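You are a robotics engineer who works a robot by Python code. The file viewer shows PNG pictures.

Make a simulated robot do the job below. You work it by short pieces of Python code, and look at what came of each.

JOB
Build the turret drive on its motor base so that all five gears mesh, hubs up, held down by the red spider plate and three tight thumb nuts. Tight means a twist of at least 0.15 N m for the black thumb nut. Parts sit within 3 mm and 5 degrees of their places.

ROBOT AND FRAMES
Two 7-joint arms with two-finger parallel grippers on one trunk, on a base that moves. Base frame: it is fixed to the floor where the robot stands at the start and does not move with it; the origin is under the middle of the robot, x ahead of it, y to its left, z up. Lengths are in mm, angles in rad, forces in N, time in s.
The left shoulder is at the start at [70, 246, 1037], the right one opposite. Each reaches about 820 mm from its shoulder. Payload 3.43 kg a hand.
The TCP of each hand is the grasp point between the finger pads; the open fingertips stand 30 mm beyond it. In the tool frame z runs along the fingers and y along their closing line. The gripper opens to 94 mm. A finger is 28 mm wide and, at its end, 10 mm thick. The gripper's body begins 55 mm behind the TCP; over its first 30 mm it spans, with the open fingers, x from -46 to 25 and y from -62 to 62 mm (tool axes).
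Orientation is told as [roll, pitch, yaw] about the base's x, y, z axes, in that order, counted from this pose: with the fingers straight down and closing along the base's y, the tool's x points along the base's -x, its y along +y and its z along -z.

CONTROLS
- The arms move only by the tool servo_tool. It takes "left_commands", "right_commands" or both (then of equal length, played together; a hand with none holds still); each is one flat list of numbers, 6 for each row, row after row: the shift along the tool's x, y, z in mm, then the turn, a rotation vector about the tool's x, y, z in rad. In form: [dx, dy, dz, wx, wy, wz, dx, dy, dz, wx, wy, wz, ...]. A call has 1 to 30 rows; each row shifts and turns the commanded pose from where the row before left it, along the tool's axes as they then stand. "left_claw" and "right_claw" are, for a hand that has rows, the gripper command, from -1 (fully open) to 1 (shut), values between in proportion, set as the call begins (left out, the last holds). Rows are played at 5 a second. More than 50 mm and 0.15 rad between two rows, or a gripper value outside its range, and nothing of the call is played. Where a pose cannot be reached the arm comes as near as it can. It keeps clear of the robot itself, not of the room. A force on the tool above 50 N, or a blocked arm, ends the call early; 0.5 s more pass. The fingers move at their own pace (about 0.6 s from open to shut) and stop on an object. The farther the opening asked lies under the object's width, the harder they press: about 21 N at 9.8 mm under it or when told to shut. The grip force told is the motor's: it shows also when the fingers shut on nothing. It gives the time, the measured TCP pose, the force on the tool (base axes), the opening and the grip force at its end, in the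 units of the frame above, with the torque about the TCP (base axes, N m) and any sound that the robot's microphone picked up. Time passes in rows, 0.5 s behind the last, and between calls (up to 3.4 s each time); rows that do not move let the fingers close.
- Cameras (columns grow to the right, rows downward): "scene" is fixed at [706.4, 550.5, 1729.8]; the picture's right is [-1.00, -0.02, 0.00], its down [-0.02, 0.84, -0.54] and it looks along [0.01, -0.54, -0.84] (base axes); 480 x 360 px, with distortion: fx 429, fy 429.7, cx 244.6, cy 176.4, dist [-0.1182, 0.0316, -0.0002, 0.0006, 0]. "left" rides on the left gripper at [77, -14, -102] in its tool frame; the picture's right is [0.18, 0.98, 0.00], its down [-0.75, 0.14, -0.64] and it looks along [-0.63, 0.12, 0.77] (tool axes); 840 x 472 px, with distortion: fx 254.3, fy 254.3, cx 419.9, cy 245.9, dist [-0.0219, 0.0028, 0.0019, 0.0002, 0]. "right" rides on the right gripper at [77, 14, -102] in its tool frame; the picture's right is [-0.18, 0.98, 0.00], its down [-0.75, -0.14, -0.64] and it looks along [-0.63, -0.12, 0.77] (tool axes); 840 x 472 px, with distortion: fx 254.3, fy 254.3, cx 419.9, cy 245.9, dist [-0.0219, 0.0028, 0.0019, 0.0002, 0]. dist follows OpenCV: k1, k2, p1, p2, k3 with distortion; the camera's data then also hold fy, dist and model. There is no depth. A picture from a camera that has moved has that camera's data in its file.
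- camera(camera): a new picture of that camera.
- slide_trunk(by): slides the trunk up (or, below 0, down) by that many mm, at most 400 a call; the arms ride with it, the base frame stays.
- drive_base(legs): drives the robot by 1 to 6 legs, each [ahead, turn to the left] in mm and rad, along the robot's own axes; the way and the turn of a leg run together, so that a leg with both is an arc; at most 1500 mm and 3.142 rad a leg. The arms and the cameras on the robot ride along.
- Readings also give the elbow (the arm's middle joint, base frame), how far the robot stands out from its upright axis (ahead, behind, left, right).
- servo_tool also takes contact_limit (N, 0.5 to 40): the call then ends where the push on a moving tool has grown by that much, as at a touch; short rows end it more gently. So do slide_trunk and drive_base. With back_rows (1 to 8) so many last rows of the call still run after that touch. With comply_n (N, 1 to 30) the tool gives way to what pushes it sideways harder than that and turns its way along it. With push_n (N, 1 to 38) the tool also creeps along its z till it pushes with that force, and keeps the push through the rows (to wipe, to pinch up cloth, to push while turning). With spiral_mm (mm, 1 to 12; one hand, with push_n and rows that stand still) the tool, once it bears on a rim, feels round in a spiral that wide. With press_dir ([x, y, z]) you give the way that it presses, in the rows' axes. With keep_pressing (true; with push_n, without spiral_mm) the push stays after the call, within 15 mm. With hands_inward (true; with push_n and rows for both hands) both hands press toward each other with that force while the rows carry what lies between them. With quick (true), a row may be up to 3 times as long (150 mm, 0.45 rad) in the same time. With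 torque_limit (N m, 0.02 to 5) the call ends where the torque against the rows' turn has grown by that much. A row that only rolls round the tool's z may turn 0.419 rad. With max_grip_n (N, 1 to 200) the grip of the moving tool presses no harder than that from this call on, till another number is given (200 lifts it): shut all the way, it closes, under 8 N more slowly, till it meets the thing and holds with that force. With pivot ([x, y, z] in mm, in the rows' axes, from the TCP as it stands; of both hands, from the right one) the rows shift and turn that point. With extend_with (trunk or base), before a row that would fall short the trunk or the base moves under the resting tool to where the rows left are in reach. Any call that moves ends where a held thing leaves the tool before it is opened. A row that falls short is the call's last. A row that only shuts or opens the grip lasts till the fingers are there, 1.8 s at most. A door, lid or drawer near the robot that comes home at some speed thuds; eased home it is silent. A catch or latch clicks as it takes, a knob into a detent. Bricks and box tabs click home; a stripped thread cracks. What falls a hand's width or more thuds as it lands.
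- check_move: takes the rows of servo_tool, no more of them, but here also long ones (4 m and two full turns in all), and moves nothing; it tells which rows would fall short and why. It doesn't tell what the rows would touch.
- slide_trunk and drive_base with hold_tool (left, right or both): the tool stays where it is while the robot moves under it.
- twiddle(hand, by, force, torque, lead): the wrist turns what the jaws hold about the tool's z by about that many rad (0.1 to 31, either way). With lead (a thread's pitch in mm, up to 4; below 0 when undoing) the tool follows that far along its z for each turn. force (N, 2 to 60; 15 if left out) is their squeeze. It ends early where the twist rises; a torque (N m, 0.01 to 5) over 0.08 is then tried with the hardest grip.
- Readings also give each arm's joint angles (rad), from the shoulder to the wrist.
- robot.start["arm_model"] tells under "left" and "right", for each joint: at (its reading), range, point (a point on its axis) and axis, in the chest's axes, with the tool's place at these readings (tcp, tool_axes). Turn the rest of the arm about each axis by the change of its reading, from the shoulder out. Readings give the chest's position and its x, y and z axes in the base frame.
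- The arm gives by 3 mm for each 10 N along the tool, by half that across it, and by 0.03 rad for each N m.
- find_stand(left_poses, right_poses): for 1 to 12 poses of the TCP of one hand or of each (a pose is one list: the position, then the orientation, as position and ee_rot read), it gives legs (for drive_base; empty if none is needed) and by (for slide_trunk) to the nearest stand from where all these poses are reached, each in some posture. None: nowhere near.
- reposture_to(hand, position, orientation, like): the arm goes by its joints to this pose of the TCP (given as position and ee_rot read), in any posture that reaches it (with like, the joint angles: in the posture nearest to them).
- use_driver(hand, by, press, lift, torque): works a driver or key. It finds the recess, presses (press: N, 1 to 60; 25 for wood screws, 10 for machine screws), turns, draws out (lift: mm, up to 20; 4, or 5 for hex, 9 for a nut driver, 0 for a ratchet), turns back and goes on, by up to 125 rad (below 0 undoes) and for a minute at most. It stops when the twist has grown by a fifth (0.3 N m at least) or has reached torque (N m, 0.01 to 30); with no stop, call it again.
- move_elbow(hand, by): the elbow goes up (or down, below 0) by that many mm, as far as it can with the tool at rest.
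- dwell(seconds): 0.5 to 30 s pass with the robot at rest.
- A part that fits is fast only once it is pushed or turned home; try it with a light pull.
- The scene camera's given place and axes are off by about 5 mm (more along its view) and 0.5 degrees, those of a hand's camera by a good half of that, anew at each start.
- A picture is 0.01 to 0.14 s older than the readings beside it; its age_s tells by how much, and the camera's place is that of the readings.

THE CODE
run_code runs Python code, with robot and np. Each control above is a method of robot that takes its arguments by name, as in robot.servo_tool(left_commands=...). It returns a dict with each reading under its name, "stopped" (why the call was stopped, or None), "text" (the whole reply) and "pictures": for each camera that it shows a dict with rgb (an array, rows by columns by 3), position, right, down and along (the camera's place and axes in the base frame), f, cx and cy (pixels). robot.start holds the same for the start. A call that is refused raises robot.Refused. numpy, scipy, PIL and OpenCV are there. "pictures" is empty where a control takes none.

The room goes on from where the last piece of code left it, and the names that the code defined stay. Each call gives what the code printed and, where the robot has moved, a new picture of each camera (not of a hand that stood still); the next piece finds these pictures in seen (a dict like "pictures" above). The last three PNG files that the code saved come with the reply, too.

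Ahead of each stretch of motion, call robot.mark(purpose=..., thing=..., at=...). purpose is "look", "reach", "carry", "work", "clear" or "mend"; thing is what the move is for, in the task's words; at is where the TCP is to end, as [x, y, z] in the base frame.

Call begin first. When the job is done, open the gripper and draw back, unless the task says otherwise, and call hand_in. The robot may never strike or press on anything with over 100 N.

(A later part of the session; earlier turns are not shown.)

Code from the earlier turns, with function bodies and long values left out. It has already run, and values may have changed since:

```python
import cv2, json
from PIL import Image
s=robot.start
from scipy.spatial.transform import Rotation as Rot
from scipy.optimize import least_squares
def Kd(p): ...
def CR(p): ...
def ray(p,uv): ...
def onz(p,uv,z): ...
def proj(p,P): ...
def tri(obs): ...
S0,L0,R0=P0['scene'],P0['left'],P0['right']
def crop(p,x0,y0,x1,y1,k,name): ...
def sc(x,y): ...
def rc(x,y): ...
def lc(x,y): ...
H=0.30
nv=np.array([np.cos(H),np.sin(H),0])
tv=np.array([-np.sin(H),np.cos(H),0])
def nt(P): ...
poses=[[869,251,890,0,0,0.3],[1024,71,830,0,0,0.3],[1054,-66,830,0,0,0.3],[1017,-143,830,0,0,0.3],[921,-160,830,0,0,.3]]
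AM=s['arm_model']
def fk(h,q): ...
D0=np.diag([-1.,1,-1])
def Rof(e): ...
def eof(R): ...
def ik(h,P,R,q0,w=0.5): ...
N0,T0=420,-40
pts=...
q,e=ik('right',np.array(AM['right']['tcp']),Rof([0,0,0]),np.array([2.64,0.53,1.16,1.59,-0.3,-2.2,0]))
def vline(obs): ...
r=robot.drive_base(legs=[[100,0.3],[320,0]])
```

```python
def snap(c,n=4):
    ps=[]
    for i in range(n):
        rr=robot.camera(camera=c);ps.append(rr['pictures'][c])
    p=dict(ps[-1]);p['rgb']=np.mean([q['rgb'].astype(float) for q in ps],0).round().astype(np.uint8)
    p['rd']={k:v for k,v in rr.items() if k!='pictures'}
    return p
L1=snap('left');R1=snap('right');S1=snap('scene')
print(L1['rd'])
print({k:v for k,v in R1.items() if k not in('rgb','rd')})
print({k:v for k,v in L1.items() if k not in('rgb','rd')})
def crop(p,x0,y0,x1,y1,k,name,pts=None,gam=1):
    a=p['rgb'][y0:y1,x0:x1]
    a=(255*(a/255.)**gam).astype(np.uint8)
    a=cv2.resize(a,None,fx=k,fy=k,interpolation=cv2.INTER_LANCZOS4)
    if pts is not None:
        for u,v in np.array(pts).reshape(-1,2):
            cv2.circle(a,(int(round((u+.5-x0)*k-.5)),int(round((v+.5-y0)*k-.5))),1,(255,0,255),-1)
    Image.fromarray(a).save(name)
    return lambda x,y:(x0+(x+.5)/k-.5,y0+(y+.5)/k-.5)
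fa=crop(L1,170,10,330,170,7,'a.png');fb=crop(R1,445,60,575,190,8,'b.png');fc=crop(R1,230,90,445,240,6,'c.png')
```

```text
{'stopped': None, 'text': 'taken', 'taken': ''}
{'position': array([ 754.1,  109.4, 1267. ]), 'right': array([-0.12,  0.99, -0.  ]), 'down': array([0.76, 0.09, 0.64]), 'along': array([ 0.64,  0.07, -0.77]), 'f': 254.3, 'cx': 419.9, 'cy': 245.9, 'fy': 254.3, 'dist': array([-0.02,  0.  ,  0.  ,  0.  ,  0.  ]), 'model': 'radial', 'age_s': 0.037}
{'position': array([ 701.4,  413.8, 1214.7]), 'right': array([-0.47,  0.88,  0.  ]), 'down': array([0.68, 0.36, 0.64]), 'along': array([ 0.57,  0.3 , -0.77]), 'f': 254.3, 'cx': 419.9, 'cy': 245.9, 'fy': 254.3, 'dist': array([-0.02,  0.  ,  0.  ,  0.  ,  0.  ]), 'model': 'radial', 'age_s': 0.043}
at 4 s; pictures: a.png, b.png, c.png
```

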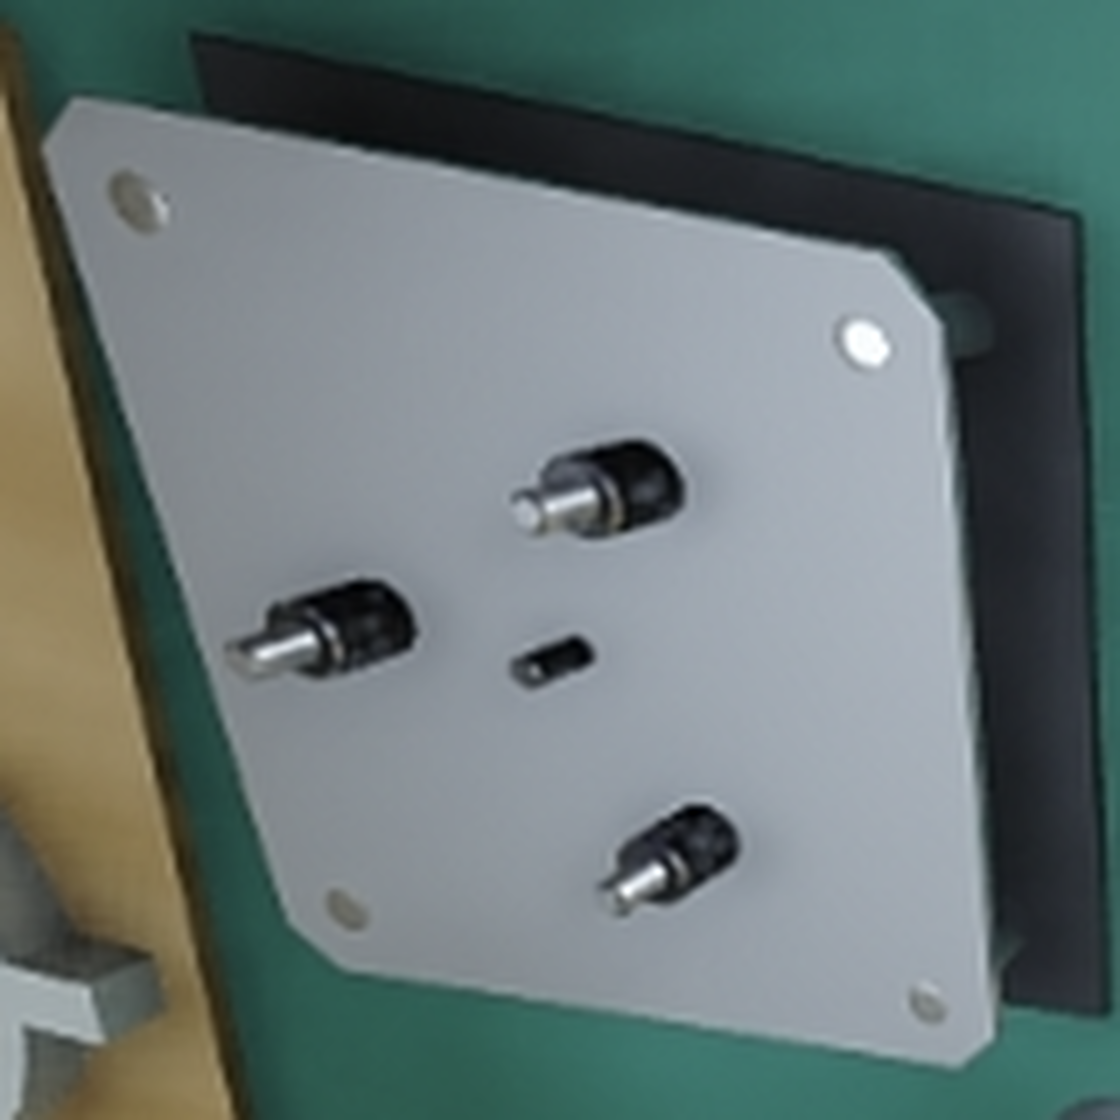

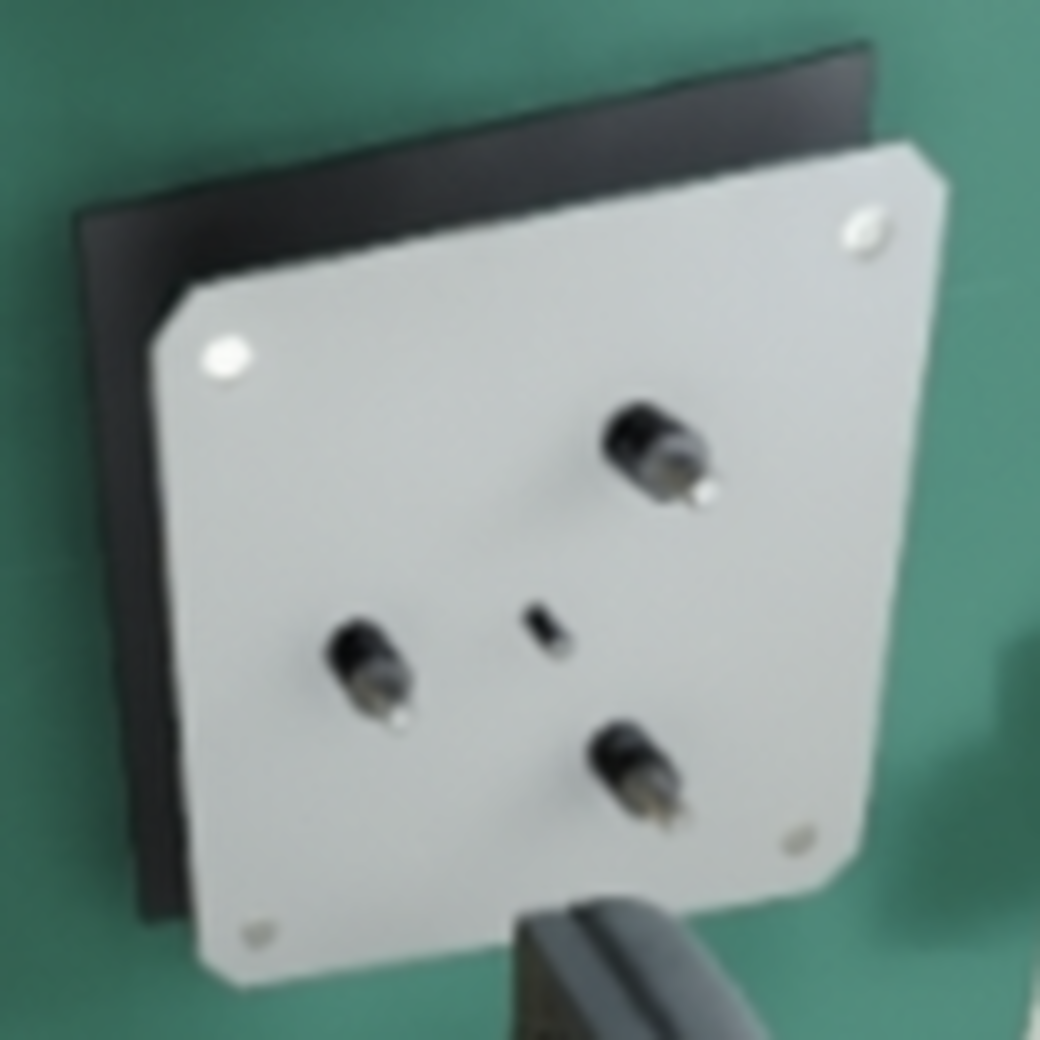

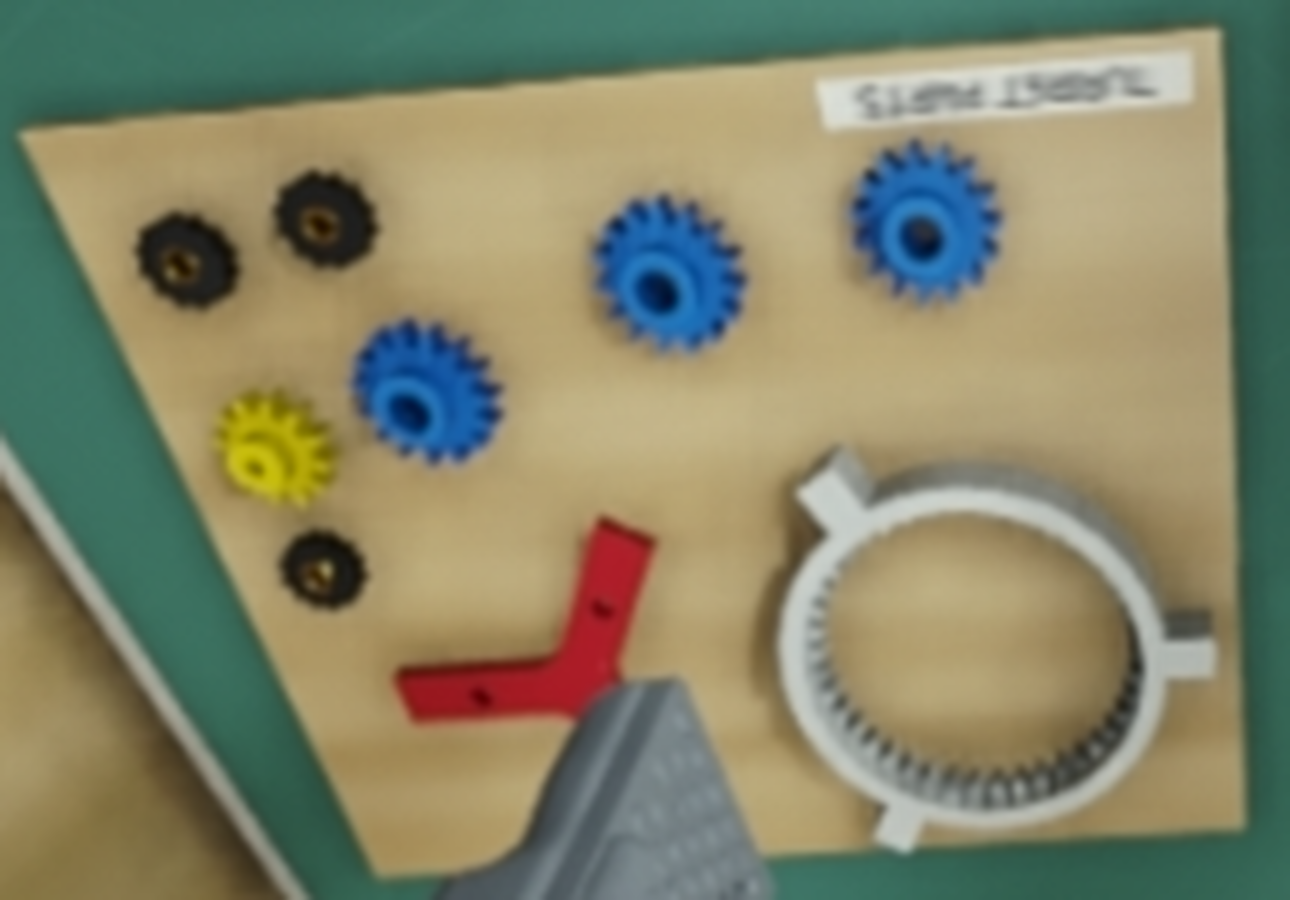

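```python
views={'S':('scene',S0),'L1':('left',L1),'R1':('right',R1),'L0':('left',L0),'R0':('right',R0)}
obs=[]
def add(v,f,**kw):
    for k,xy in kw.items(): obs.append((v,k,np.array(f(*xy))))
add('L1',fa,A=(137,200),B=(864,342),C=(928,1003),D=(347,909),tipN=(527,514),tipR=(243,658),tipF=(613,897),shaft=(527,671),lowA=(189,37),lowB=(1080,220))
add('R1',fb,A=(226,357),B=(866,231),C=(799,839),D=(259,934),tipN=(705,492),tipR=(401,718),tipF=(675,817),shaft=(560,648),lowA=(73,219),lowB=(874,47))
add('S',sc,A=(656,712),B=(714,951),C=(457,1022),D=(408,777),t1=(617,101),t2=(675,647),t3=(124,722),t4=(147,163),hp1=(477,228),hp2=(540,352),hp3=(568,481),hsun=(448,151),n1=(376,172),n2=(554,148),n3=(572,213),lowB=(778,1016),sh1=(286,239),sh3=(344,313),sh2=(231,327))
add('R1',fc,t1=(19,134),t2=(1221,29),t3=(1245,828),t4=(377,881),hp1=(410,412),hp2=(657,292),hp3=(923,237),hsun=(256,468),n1=(320,572),n2=(182,265),n3=(321,224),sh1=(481,697),sh3=(602,608))
add('L0',lc,t1=(60,138),t2=(621,137),lowB=(933,105),lowA=(678,127))
add('R0',rc,t1=(112,377),lowB=(930,143),B=(953,237))
def corr(p,c):
    q=dict(p);R=CR(p);q['position']=p['position']+R@c[:3];R=R@Rot.from_rotvec(c[3:]).as_matrix()
    q['right'],q['down'],q['along']=R.T;return q
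CAL={c:np.zeros(6) for c in('scene','left','right')};VC={};PT={}
extra=[]
def ba(verbose=True):
    global CAL,VC,PT
    names=sorted({k for v,k,u in obs if sum(o[1]==k for o in obs)>1});vs=list(views);cs=list(CAL)
    X0=[PT[k] if k in PT else tri([(views[v][1],u) for v,kk,u in obs if kk==k])[0] for k in names]
    O={v:([names.index(k) for vv,k,u in obs if vv==v and k in names],np.array([u for vv,k,u in obs if vv==v and k in names])) for v in vs}
    sg={'scene':np.array([5,5,8,.009,.009,.009]),'left':np.array([2,2,3,.004,.004,.004]),'right':np.array([2,2,3,.004,.004,.004])}
    def un(x): return dict(zip(cs,x[:18].reshape(3,6))),dict(zip(vs,x[18:18+6*len(vs)].reshape(-1,6))),x[18+6*len(vs):].reshape(-1,3)
    def f(x,rep=False):
        C,V,X=un(x);res=[]
        for v in vs:
            c,p=views[v]
            if len(O[v][0]):
                e=proj(corr(corr(p,C[c]),V[v]),X[O[v][0]])-O[v][1]
                if rep: print(v,'rms',np.sqrt((e**2).mean()).round(2),[(names[i],ee.round(1)) for i,ee in zip(O[v][0],e) if np.abs(ee).max()>.6])
                res.append(e.ravel()/.3)
            res.append(V[v]/(np.array([.3,.3,.3,.001,.001,.001])*(5 if v in('L0','R0') else 1)))
        for c in cs: res.append(C[c]/sg[c])
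        for g in extra: res.append(np.ravel(g(dict(zip(names,X)),C)))
        return np.concatenate(res)
    x0=np.r_[np.concatenate([CAL[c] for c in cs]),np.zeros(6*len(vs)),np.ravel(X0)]
    r=least_squares(f,x0,loss='soft_l1',f_scale=2,x_scale='jac')
    CAL,VC,X=un(r.x);PT=dict(zip(names,X))
    if verbose:
        f(r.x,True)
        for c in cs: print(c,CAL[c][:3],np.degrees(CAL[c][3:]))
        for k in names: print(k,PT[k])
def cam(v): return corr(corr(views[v][1],CAL[views[v][0]]),VC.get(v,np.zeros(6)))
fd=crop(L1,0,0,215,200,6,'a.png')
ba()
```

```text
S rms 0.17 []
L1 rms 0.14 []
R1 rms 0.13 []
L0 rms 0.28 [('lowA', array([-0.6,  0.2]))]
R0 rms 0.22 []
scene [ 6.33 -3.28 -4.25] [-0.39  0.17 -0.21]
left [-0.77  1.44  0.42] [-0.13  0.16 -0.1 ]
right [ 0.37 -1.38  1.12] [-0.05 -0.18 -0.02]
A [820.49 191.66 862.22]
B [787.54 296.47 861.24]
C [891.9  329.43 862.46]
D [925.68 224.88 862.4 ]
hp1 [940.18 -82.32 835.01]
hp2 [898.87  -8.78 833.83]
hp3 [876.71  63.35 833.47]
hsun [ 962.04 -130.79  835.81]
lowA [808.76 167.21 809.36]
lowB [763.75 309.36 808.35]
n1 [1003.64 -128.05  819.67]
n2 [ 908.8  -143.35  823.82]
n3 [ 895.32 -104.5   818.68]
sh1 [1044.52  -83.21  820.61]
sh3 [1006.4   -38.84  819.6 ]
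shaft [856.55 260.57 880.1 ]
t1 [ 881.71 -185.63  811.47]
t2 [822.39 136.92 809.14]
t3 [1077.5   183.52  808.61]
t4 [1134.4  -137.58  814.22]
tipF [879.09 285.42 898.29]
tipN [823.74 267.95 900.53]
tipR [866.36 228.75 900.01]
at 4 s; pictures: a.png
```

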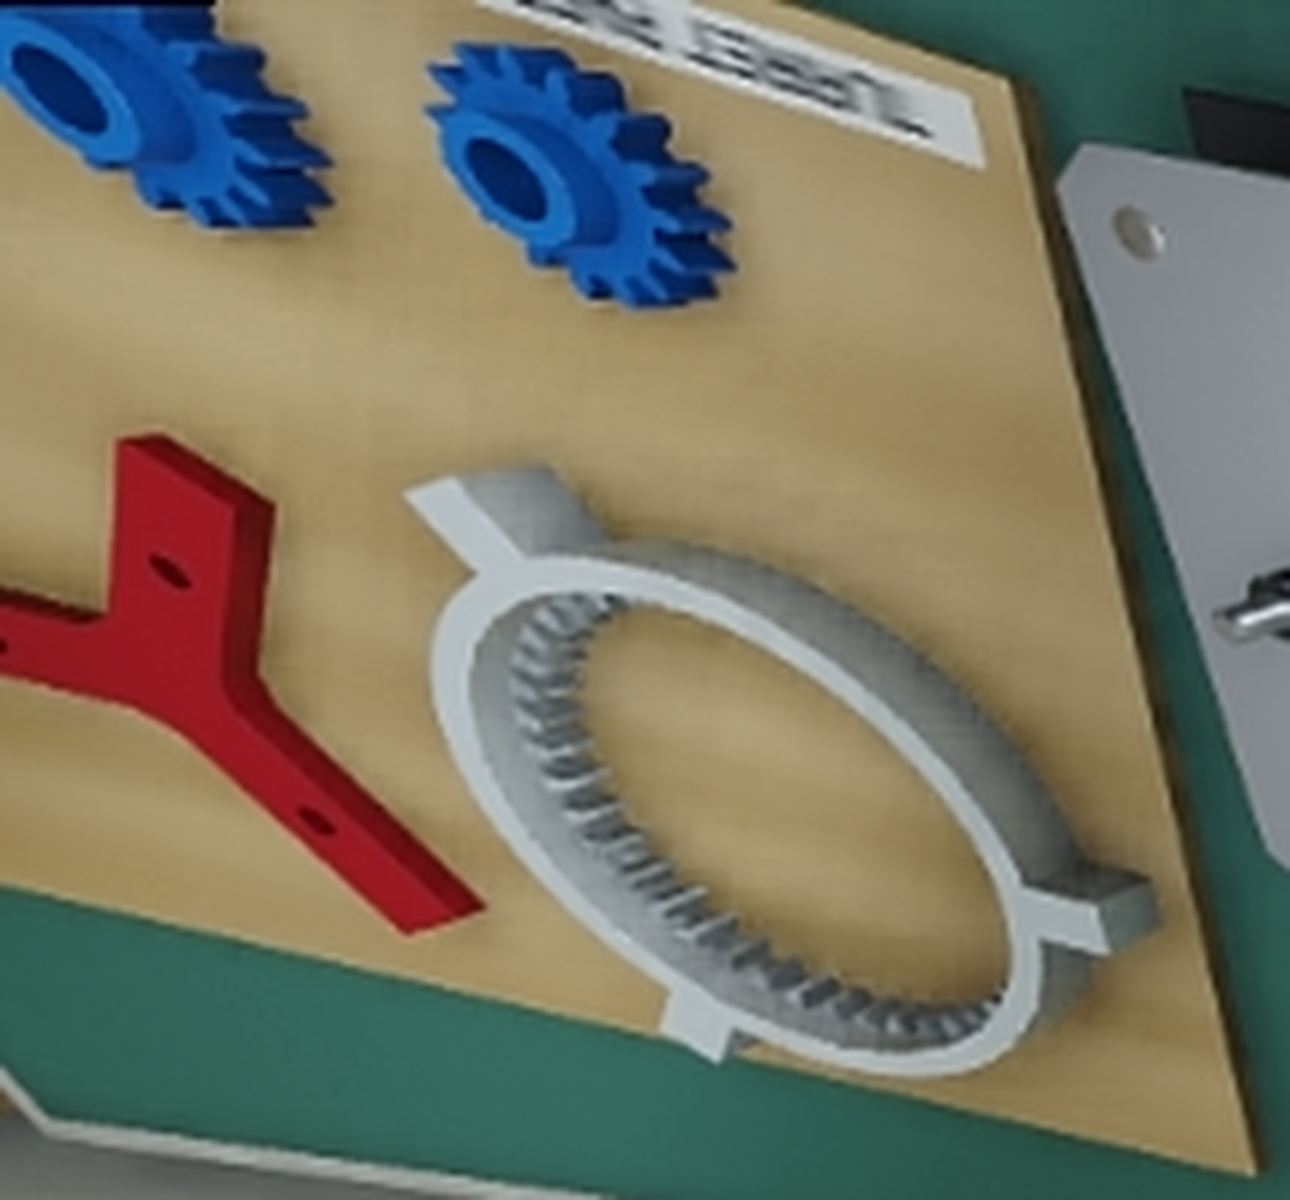

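```python
add('L1',fd,hp2=(61,89),hp3=(508,180),t2=(1008,79),t3=(1254,1174),sh3=(170,571),sh2=(316,821),la1=(403,495),la2=(455,476),lb1=(1098,905),lb2=(1111,955),lc1=(721,1063),lc2=(660,1031))
add('R1',fc,la1=(795,492),la2=(829,467),lb1=(1216,640),lb2=(1214,675),lc1=(909,855),lc2=(874,841))
def planes(X,C):
    o=[]
    for g,sg in ((('A','B','C','D'),.1),(('t1','t2','t3','t4'),.2),(('hp1','hp2','hp3'),.1),(('n1','n2','n3'),.2),(('sh1','sh2','sh3'),.1),(('tipN','tipR','tipF'),.1),(('la1','la2','lb1','lb2','lc1','lc2'),.1)):
        z=np.array([X[k][2] for k in g]);o+=list((z-z.mean())/sg)
    o+=list(((X['A']+X['B']+X['C']+X['D'])/4-X['shaft'])[:2]/.15)
    o+=list(((X['tipN']+X['tipR']+X['tipF'])/3-X['shaft'])[:2]/.15)
    return np.array(o)
extra=[planes]
ba()
for a,b in ('AB','BC','CD','DA'): print(np.linalg.norm(PT[a]-PT[b]))
for k in('tipN','tipR','tipF'): d=PT[k]-PT['shaft'];print(k,np.hypot(*d[:2]),np.degrees(np.arctan2(d[1],d[0])))
c=(PT['sh1']+PT['sh2']+PT['sh3'])/3;print(c)
for k in('sh1','sh2','sh3'): d=PT[k]-c;print(k,np.hypot(*d[:2]),np.degrees(np.arctan2(d[1],d[0])))
def ortho(p,c,z,half,k,name=None,gam=1,circ=(),ret=False):
    # top view, x to the right, y up
    n=int(2*half*k);g=(np.arange(n)+.5)/k-half
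    X,Y=np.meshgrid(c[0]+g,c[1]-g)
    uv=proj(p,np.stack([X,Y,np.full_like(X,z)],-1)).astype(np.float32)
    a=cv2.remap(p['rgb'],uv[...,0],uv[...,1],cv2.INTER_CUBIC)
    a=np.ascontiguousarray((255*(a/255.)**gam).astype(np.uint8))
    for cx,cy,rr in circ:
        cv2.circle(a,(int(round(((cx-c[0]+half)*k-.5)*16)),int(round(((c[1]-cy+half)*k-.5)*16))),int(rr*k*16),(255,0,255),1,cv2.LINE_AA,4)
    if name: Image.fromarray(a).save(name)
    return a
ortho(cam('R1'),(960,-30),822,190,3,'a.png');
```

```text
S rms 0.22 [('C', array([-0.6, -0. ]))]
L1 rms 0.17 [('lowB', array([-0.7, -0.1]))]
R1 rms 0.19 []
L0 rms 0.26 []
R0 rms 0.2 []
scene [ 7.35 -2.33 -1.5 ] [-0.39  0.13 -0.29]
left [-1.1   1.82 -0.  ] [-0.06  0.27  0.07]
right [ 0.52 -1.48  1.33] [ 0.06 -0.09 -0.  ]
A [819.44 192.25 862.15]
B [786.49 297.02 862.13]
C [890.9  329.87 862.16]
D [924.51 225.42 862.16]
hp1 [940.17 -82.34 832.37]
hp2 [898.46  -7.92 832.36]
hp3 [876.16  63.8  832.38]
hsun [ 961.75 -130.39  834.  ]
la1 [953.57  27.8  831.4 ]
la2 [944.27  38.68 831.38]
lb1 [987.36 159.52 831.4 ]
lb2 [1000.58  161.56  831.39]
lc1 [1084.37   64.08  831.4 ]
lc2 [1080.19   51.32  831.41]
lowA [807.59 167.97 809.5 ]
lowB [762.72 309.89 809.11]
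n1 [1003.04 -127.21  818.46]
n2 [ 909.62 -145.2   818.47]
n3 [ 894.47 -103.36  818.46]
sh1 [1043.93  -82.41  819.22]
sh2 [1062.95  -27.18  819.22]
sh3 [1005.59  -37.63  819.22]
shaft [855.34 261.15 880.38]
t1 [ 881.09 -184.8   810.58]
t2 [821.03 137.55 810.56]
t3 [1074.38  183.89  810.58]
t4 [1135.16 -137.87  810.59]
tipF [877.59 286.02 899.8 ]
tipN [822.96 268.27 899.85]
tipR [865.4  229.19 899.83]
109.83424785063856
109.45242610781013
109.7203603531221
110.18527904734977
tipN 33.15030839457321 167.59161056155543
tipR 33.504864792779344 -72.52501567026687
tipF 33.37056427002999 48.187067768662736
[1037.49  -49.07  819.22]
sh1 33.950056173023725 -79.06396226472509
sh2 33.57499006341481 40.69354899732279
sh3 33.8877472969041 160.2662725292674
at 4 s; pictures: a.png
```

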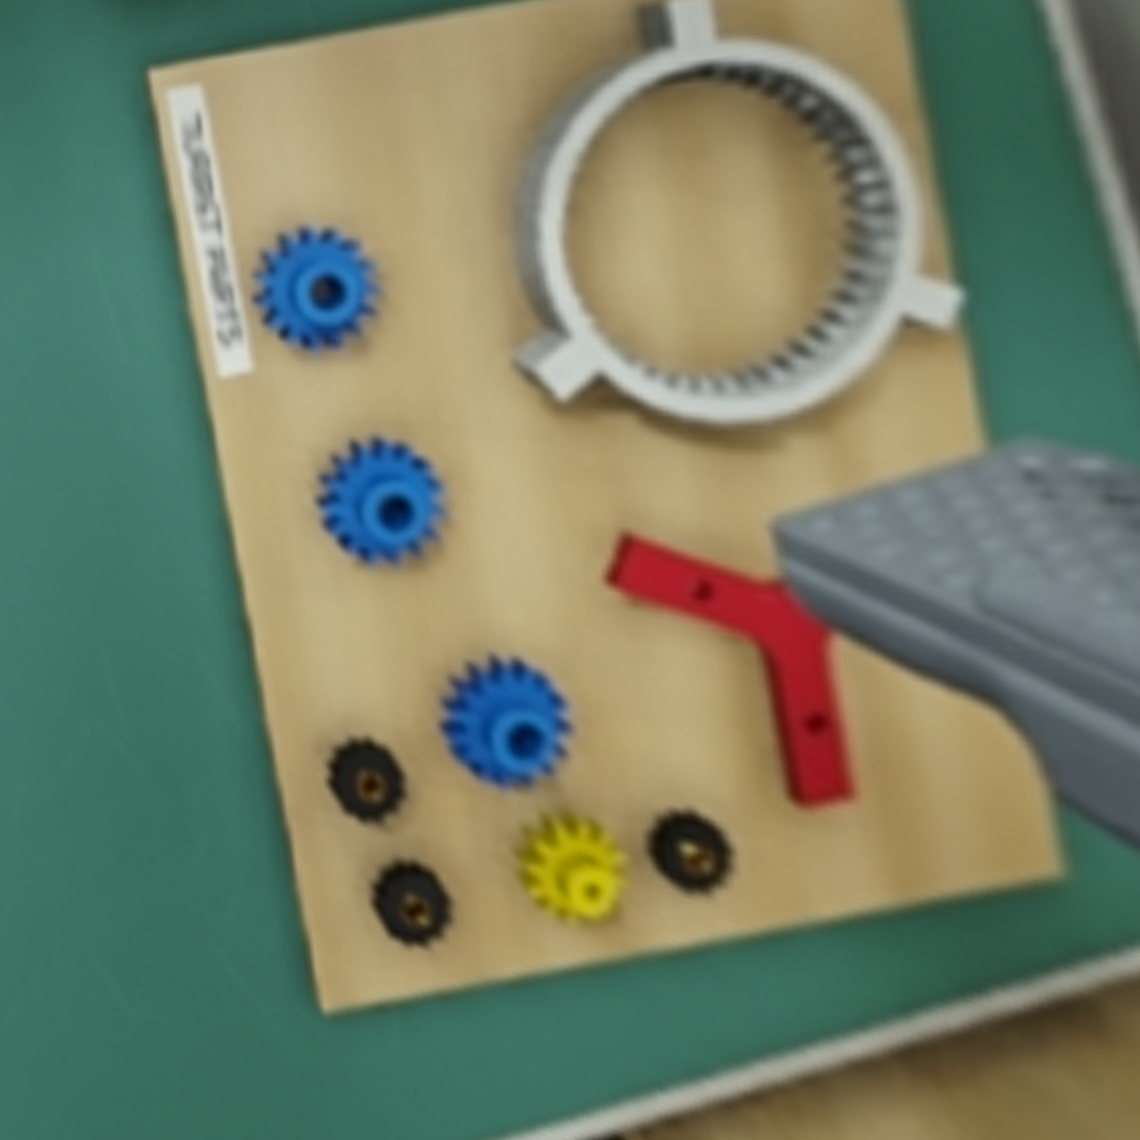

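```python
def fkfull(h,q,rd):
    m=AM[h];R=np.array(rd['chest axes']).T.copy();t=np.array(rd['chest position'],float);pts=[];ax=[]
    for i in range(7):
        p=np.array(m['point'][i]);a=np.array(m['axis'][i]);a=a/np.linalg.norm(a)
        pts.append(R@p+t);ax.append(R@a)
        Ri=Rot.from_rotvec(a*(q[i]-m['at'][i])).as_matrix();ti=p-Ri@p
        t=R@ti+t;R=R@Ri
    return R@np.array(m['tcp'])+t,R@np.array(m['tool_axes']).T,pts,ax
def circ3(c,a,r,n=60):
    a=np.array(a,float);u=np.cross(a,[.3,.5,.1]);u/=np.linalg.norm(u);v=np.cross(a,u);th=np.linspace(0,2*np.pi,n,endpoint=False)
    return np.array(c)+r*(np.outer(np.cos(th),u)+np.outer(np.sin(th),v))
def wpts(h,rd,q=None):
    P,R,pts,ax=fkfull(h,rd[h+'_joint angles'] if q is None else q,rd);a=ax[5]*np.sign(ax[5][2])
    return np.concatenate([circ3(pts[5]+a*d,a,42) for d in (55,90)]+[circ3(pts[6],ax[6],42),[pts[5],P]])
rD=r
crop(S1,90,0,330,200,5,'a.png',proj(cam('S'),wpts('right',rD)))
crop(S0,360,80,480,270,5,'b.png',proj(cam('S'),wpts('left',s)))
crop(R1,0,120,330,472,3,'c.png',proj(cam('R1'),[888*nv-517*tv+[0,0,z] for z in range(700,1400,10)]+[1150*nv-517*tv+[0,0,z] for z in range(700,1400,10)]))
print(fkfull('right',rD['right_joint angles'],rD)[0],rD['right_position'])
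print('bookcase edge',nt(vline([(cam('S'),(113,2)),(cam('S'),(144,116)),(cam('L0'),(208,308)),(cam('L0'),(92,470)),(cam('R1'),(228,171)),(cam('R1'),(1,333))])))
```

```text
[ 831.67  120.01 1165.17] [832.0, 119.0, 1164.7]
bookcase edge [ 877.87 -500.29    0.  ]
at 4 s; pictures: a.png, b.png, c.png
```

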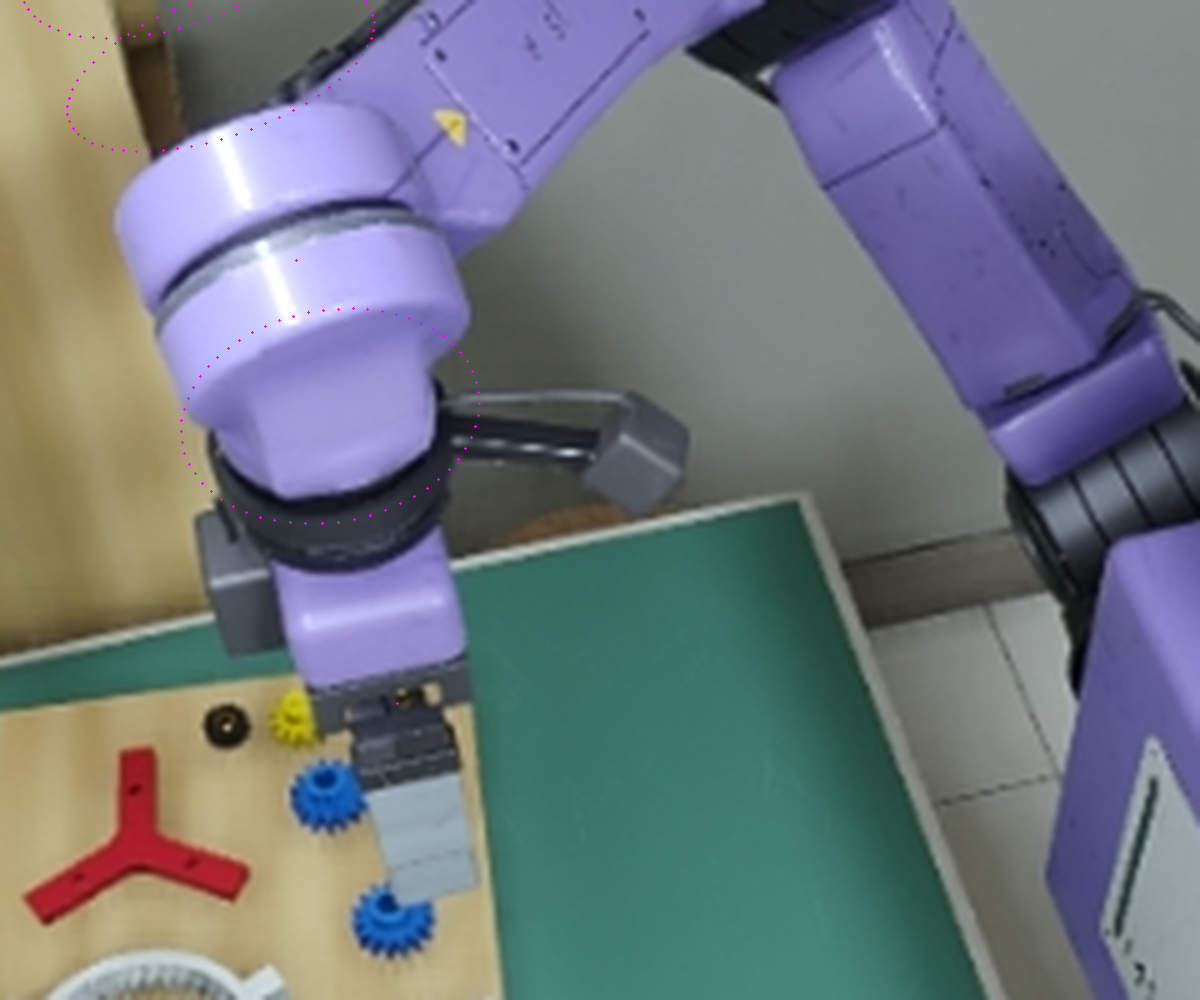

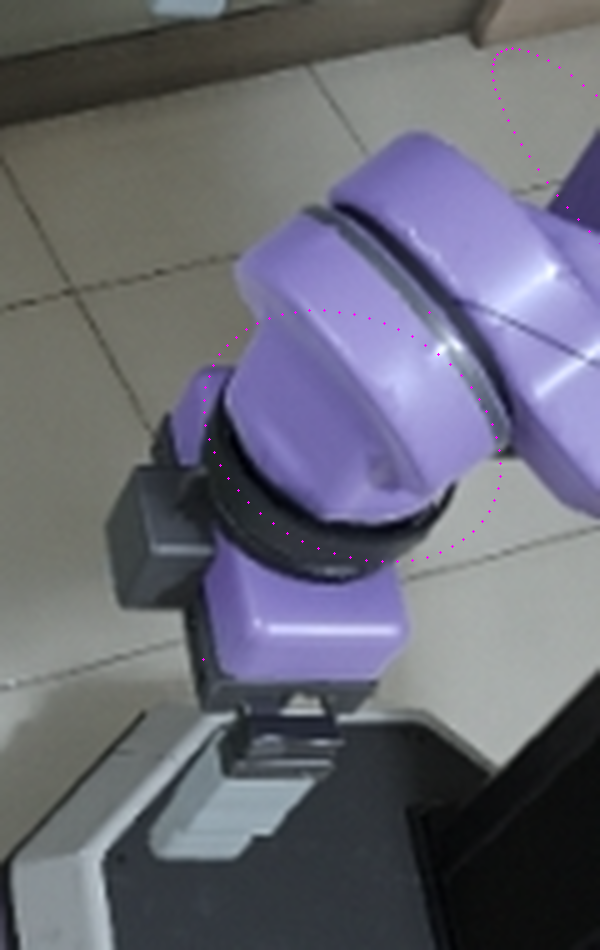

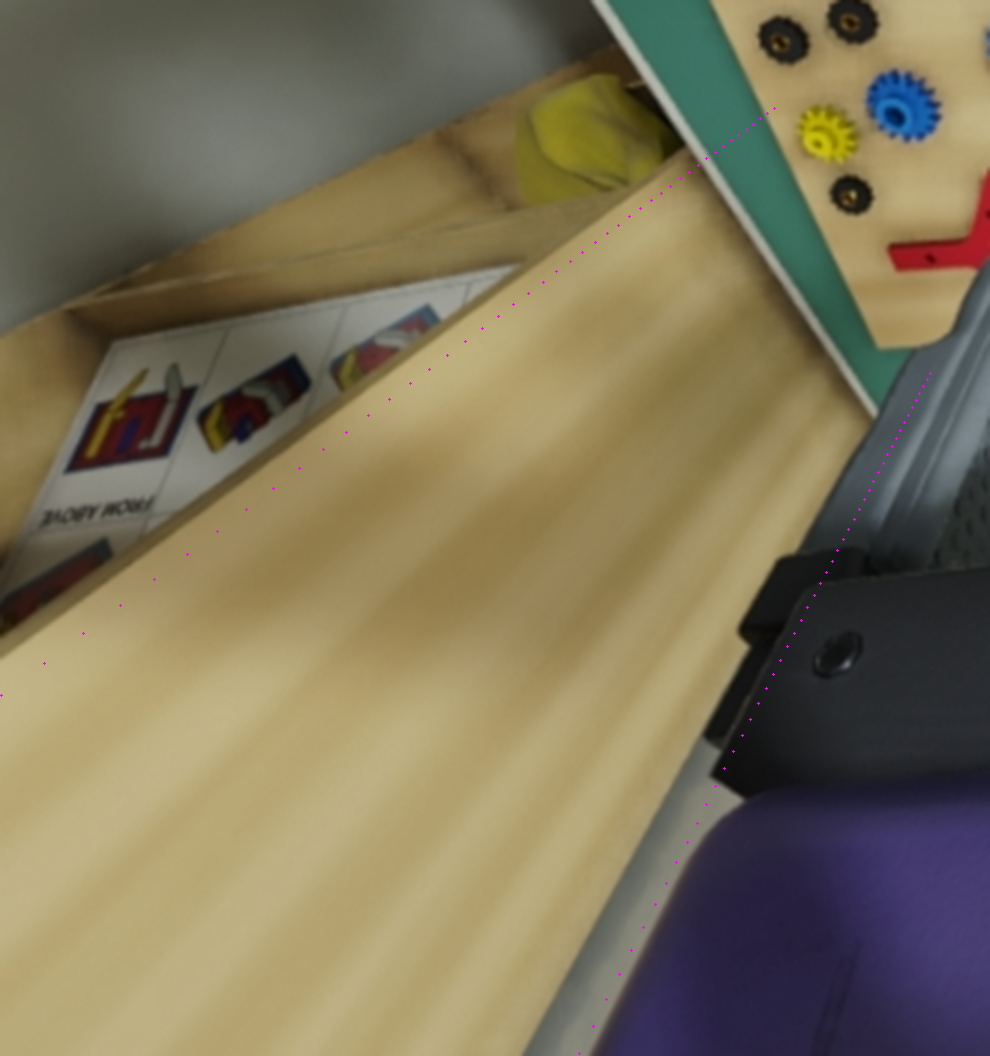

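```python
last=rD
def pose(h='right',rd=None):
    rd=rd or last
    return np.array(rd[h+'_position'],float),Rof(rd[h+'_ee_rot'])
YAW={'right':0.3,'left':0.3}
def curyaw(h='right'):
    y=last[h+'_ee_rot'][2];return y+2*np.pi*round((YAW[h]-y)/(2*np.pi))
def rows_from(P,R,seq):
    out=[]
    for p,r in seq:
        out+=list(R.T@(p-P))+list(Rot.from_matrix(R.T@r).as_rotvec());P,R=p,r
    return [float(x) for x in out]
def smooth_path(pts,rad):
    pts=[np.array(p,float) for p in pts];out=[pts[0]]
    for i in range(1,len(pts)-1):
        a,b,c=pts[i-1:i+2];la,lc_=np.linalg.norm(a-b),np.linalg.norm(c-b)
        p0=b+(a-b)/la*min(rad,la*.5);p2=b+(c-b)/lc_*min(rad,lc_*.5)
        out+=[(1-u)**2*p0+2*u*(1-u)*b+u*u*p2 for u in np.linspace(0,1,12)]
    out.append(pts[-1]);return np.array(out)
def plan(P1,yaw,via=(),h='right',vmax=45,wmax=.135,rad=40,rp=(0,0),turn=(0,1),nmin=2,start=None):
    P,R=start or pose(h);e0=eof(R);e0[2]+=2*np.pi*round((YAW[h]-e0[2])/(2*np.pi));e1=np.array([rp[0],rp[1],yaw])
    path=smooth_path([P,*via,P1],rad);sl=np.r_[0,np.cumsum(np.linalg.norm(np.diff(path,axis=0),axis=1)+1e-9)]
    for n in range(nmin,31):
        k=np.arange(n)+.5;v=np.minimum(1,np.minimum(k,n-k)/2.2);u=np.cumsum(v)/v.sum()
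        w=np.clip((u-turn[0])/(turn[1]-turn[0]),0,1)
        if np.diff(np.r_[0,u]).max()*sl[-1]<=vmax and np.diff(np.r_[0,w]).max()*np.linalg.norm(e1-e0)<=wmax: break
    seq=[(np.array([np.interp(uu*sl[-1],sl,path[:,j]) for j in range(3)]),Rof(e0+(e1-e0)*ww)) for uu,ww in zip(u,w)]
    return rows_from(P,R,seq)
def claw(w): return float(np.clip(1-2*w/94.,-1,1))
def show(r,h='right'):
    skip=('left_','right_','trunk','robot x','stands','chest','time_s')
    print('t',r['time_s'],'P',r[h+'_position'],'e',r[h+'_ee_rot'],'F',r[h+'_contact_force'],'T',r[h+'_wrist_torque'],'w',r[h+'_width'],'g',r[h+'_finger_force'],'q7',r[h+'_joint angles'][6],'| stop:',r['stopped'],[l for l in r['text'].split('\n') if not l.startswith(skip)])
def servo(rows,h='right',w=None,**kw):
    global last
    a={h+'_commands':[float(x) for x in rows]}
    if w is not None: a[h+'_claw']=claw(w)
    last=robot.servo_tool(**a,**kw);show(last,h);return last
def go(P1,yaw,via=(),h='right',w=None,kw={},**pk):
    rows=plan(P1,yaw,via,h,**pk);r=servo(rows,h,w,**kw);YAW[h]=yaw;return r
def view(name,c='right',n=6):
    p=snap(c,n);p['rd']={k:v for k,v in last.items() if k!='pictures'};views[name]=(c,p);return p
Y0=H-np.pi/2
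tgt=np.r_[PT['hsun'][:2],885]
rows=plan(tgt,Y0,via=[tgt+[0,0,70]],rad=90,turn=(0,.85))
print(len(rows)//6,robot.check_move(right_commands=rows)['text'])
```

```text
16 every row is in reach
at 4 s; pictures: scene
```

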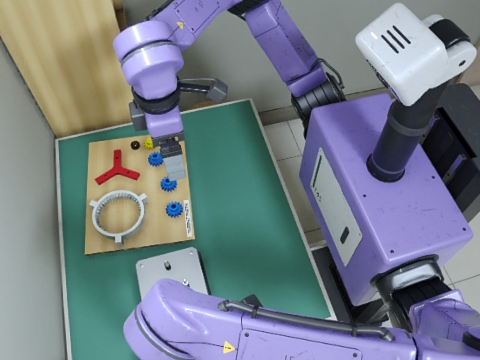

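```python
robot.mark(purpose='reach',thing='yellow sun gear',at=[962,-130,854])
go(tgt,Y0,via=[tgt+[0,0,70]],rad=90,turn=(0,.85),w=42)
print(last['right_joint angles'],last['right_elbow'])
R2=view('R2',n=10)
fa=crop(R2,300,0,580,240,5,'a.png',proj(cam('R2'),np.array(list(PT.values()))))
ortho(cam('R2'),PT['hsun'],832.5,25,18,'b.png');
```

```text
t 7.2 P [959.4, -129.5, 884.8] e [0.0, 0.002, -1.269] F [-0.5, 0.2, -0.2] T [-0.02, -0.02, 0.05] w 41.4 g 0.0 q7 -1.658 | stop: None ["right joints allow a turn about the tool's z of: [4.712, -1.396]"]
[2.464, 1.307, 0.679, 1.887, 1.201, 1.799, -1.658] [700.1, -346.1, 1095.1]
Traceback (most recent call last):
  File "code12", line 6, in <module>
    fa=crop(R2,300,0,580,240,5,'a.png',proj(cam('R2'),np.array(list(PT.values()))))
  File "code7", line 19, in crop
    cv2.circle(a,(int(round((u+.5-x0)*k-.5)),int(round((v+.5-y0)*k-.5))),1,(255,0,255),-1)
    ~~~~~~~~~~^^^^^^^^^^^^^^^^^^^^^^^^^^^^^^^^^^^^^^^^^^^^^^^^^^^^^^^^^^^^^^^^^^^^^^^^^^^^
cv2.error: OpenCV(4.12.0) :-1: error: (-5:Bad argument) in function 'circle'
> Overload resolution failed:
>  - Can't parse 'center'. Sequence item with index 0 has a wrong type
>  - Can't parse 'center'. Sequence item with index 0 has a wrong type
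at 7 s; pictures: scene, right
```

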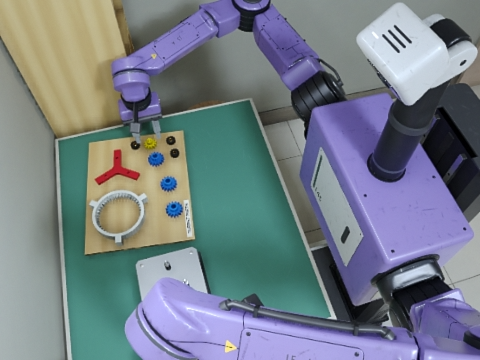

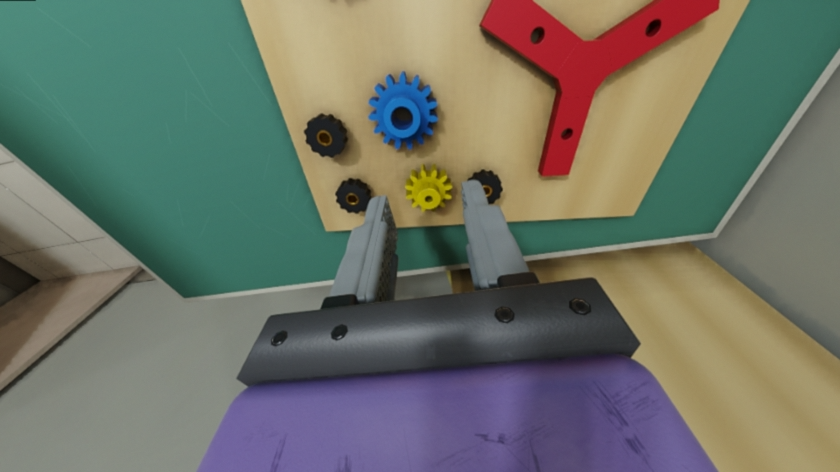

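```python
def crop(p,x0,y0,x1,y1,k,name,pts=None,gam=1):
    a=p['rgb'][y0:y1,x0:x1]
    a=(255*(a/255.)**gam).astype(np.uint8)
    a=cv2.resize(a,None,fx=k,fy=k,interpolation=cv2.INTER_LANCZOS4)
    if pts is not None:
        for u,v in np.array(pts).reshape(-1,2):
            if abs(u)<2000 and abs(v)<2000: cv2.circle(a,(int(round((u+.5-x0)*k-.5)),int(round((v+.5-y0)*k-.5))),1,(255,0,255),-1)
    Image.fromarray(a).save(name)
    return lambda x,y:(x0+(x+.5)/k-.5,y0+(y+.5)/k-.5)
fa=crop(R2,290,60,520,240,6,'a.png')
fb=crop(R2,470,0,730,230,5,'c.png')
ortho(cam('R2'),PT['hsun'],832.5,25,18,'b.png');
print(proj(cam('R2'),PT['hsun']),proj(cam('R2'),PT['hp1']))
P,R=pose();print(R.T@(R2['position']-P),(R.T@CR(R2)).round(4).tolist())
P,R=pose('right',rD);print(R.T@(R1['position']-P),(R.T@CR(R1)).round(4).tolist())
```

```text
[421.46 191.44] [392.2 105.5]
[  75.66   15.32 -101.45] [[-0.1838, -0.7551, -0.6294], [0.983, -0.1404, -0.1187], [0.0012, -0.6405, 0.7679]]
[  77.36   13.85 -102.22] [[-0.1828, -0.7533, -0.6319], [0.9832, -0.1399, -0.1178], [0.0003, -0.6427, 0.7662]]
at 7 s; pictures: a.png, c.png, b.png
```

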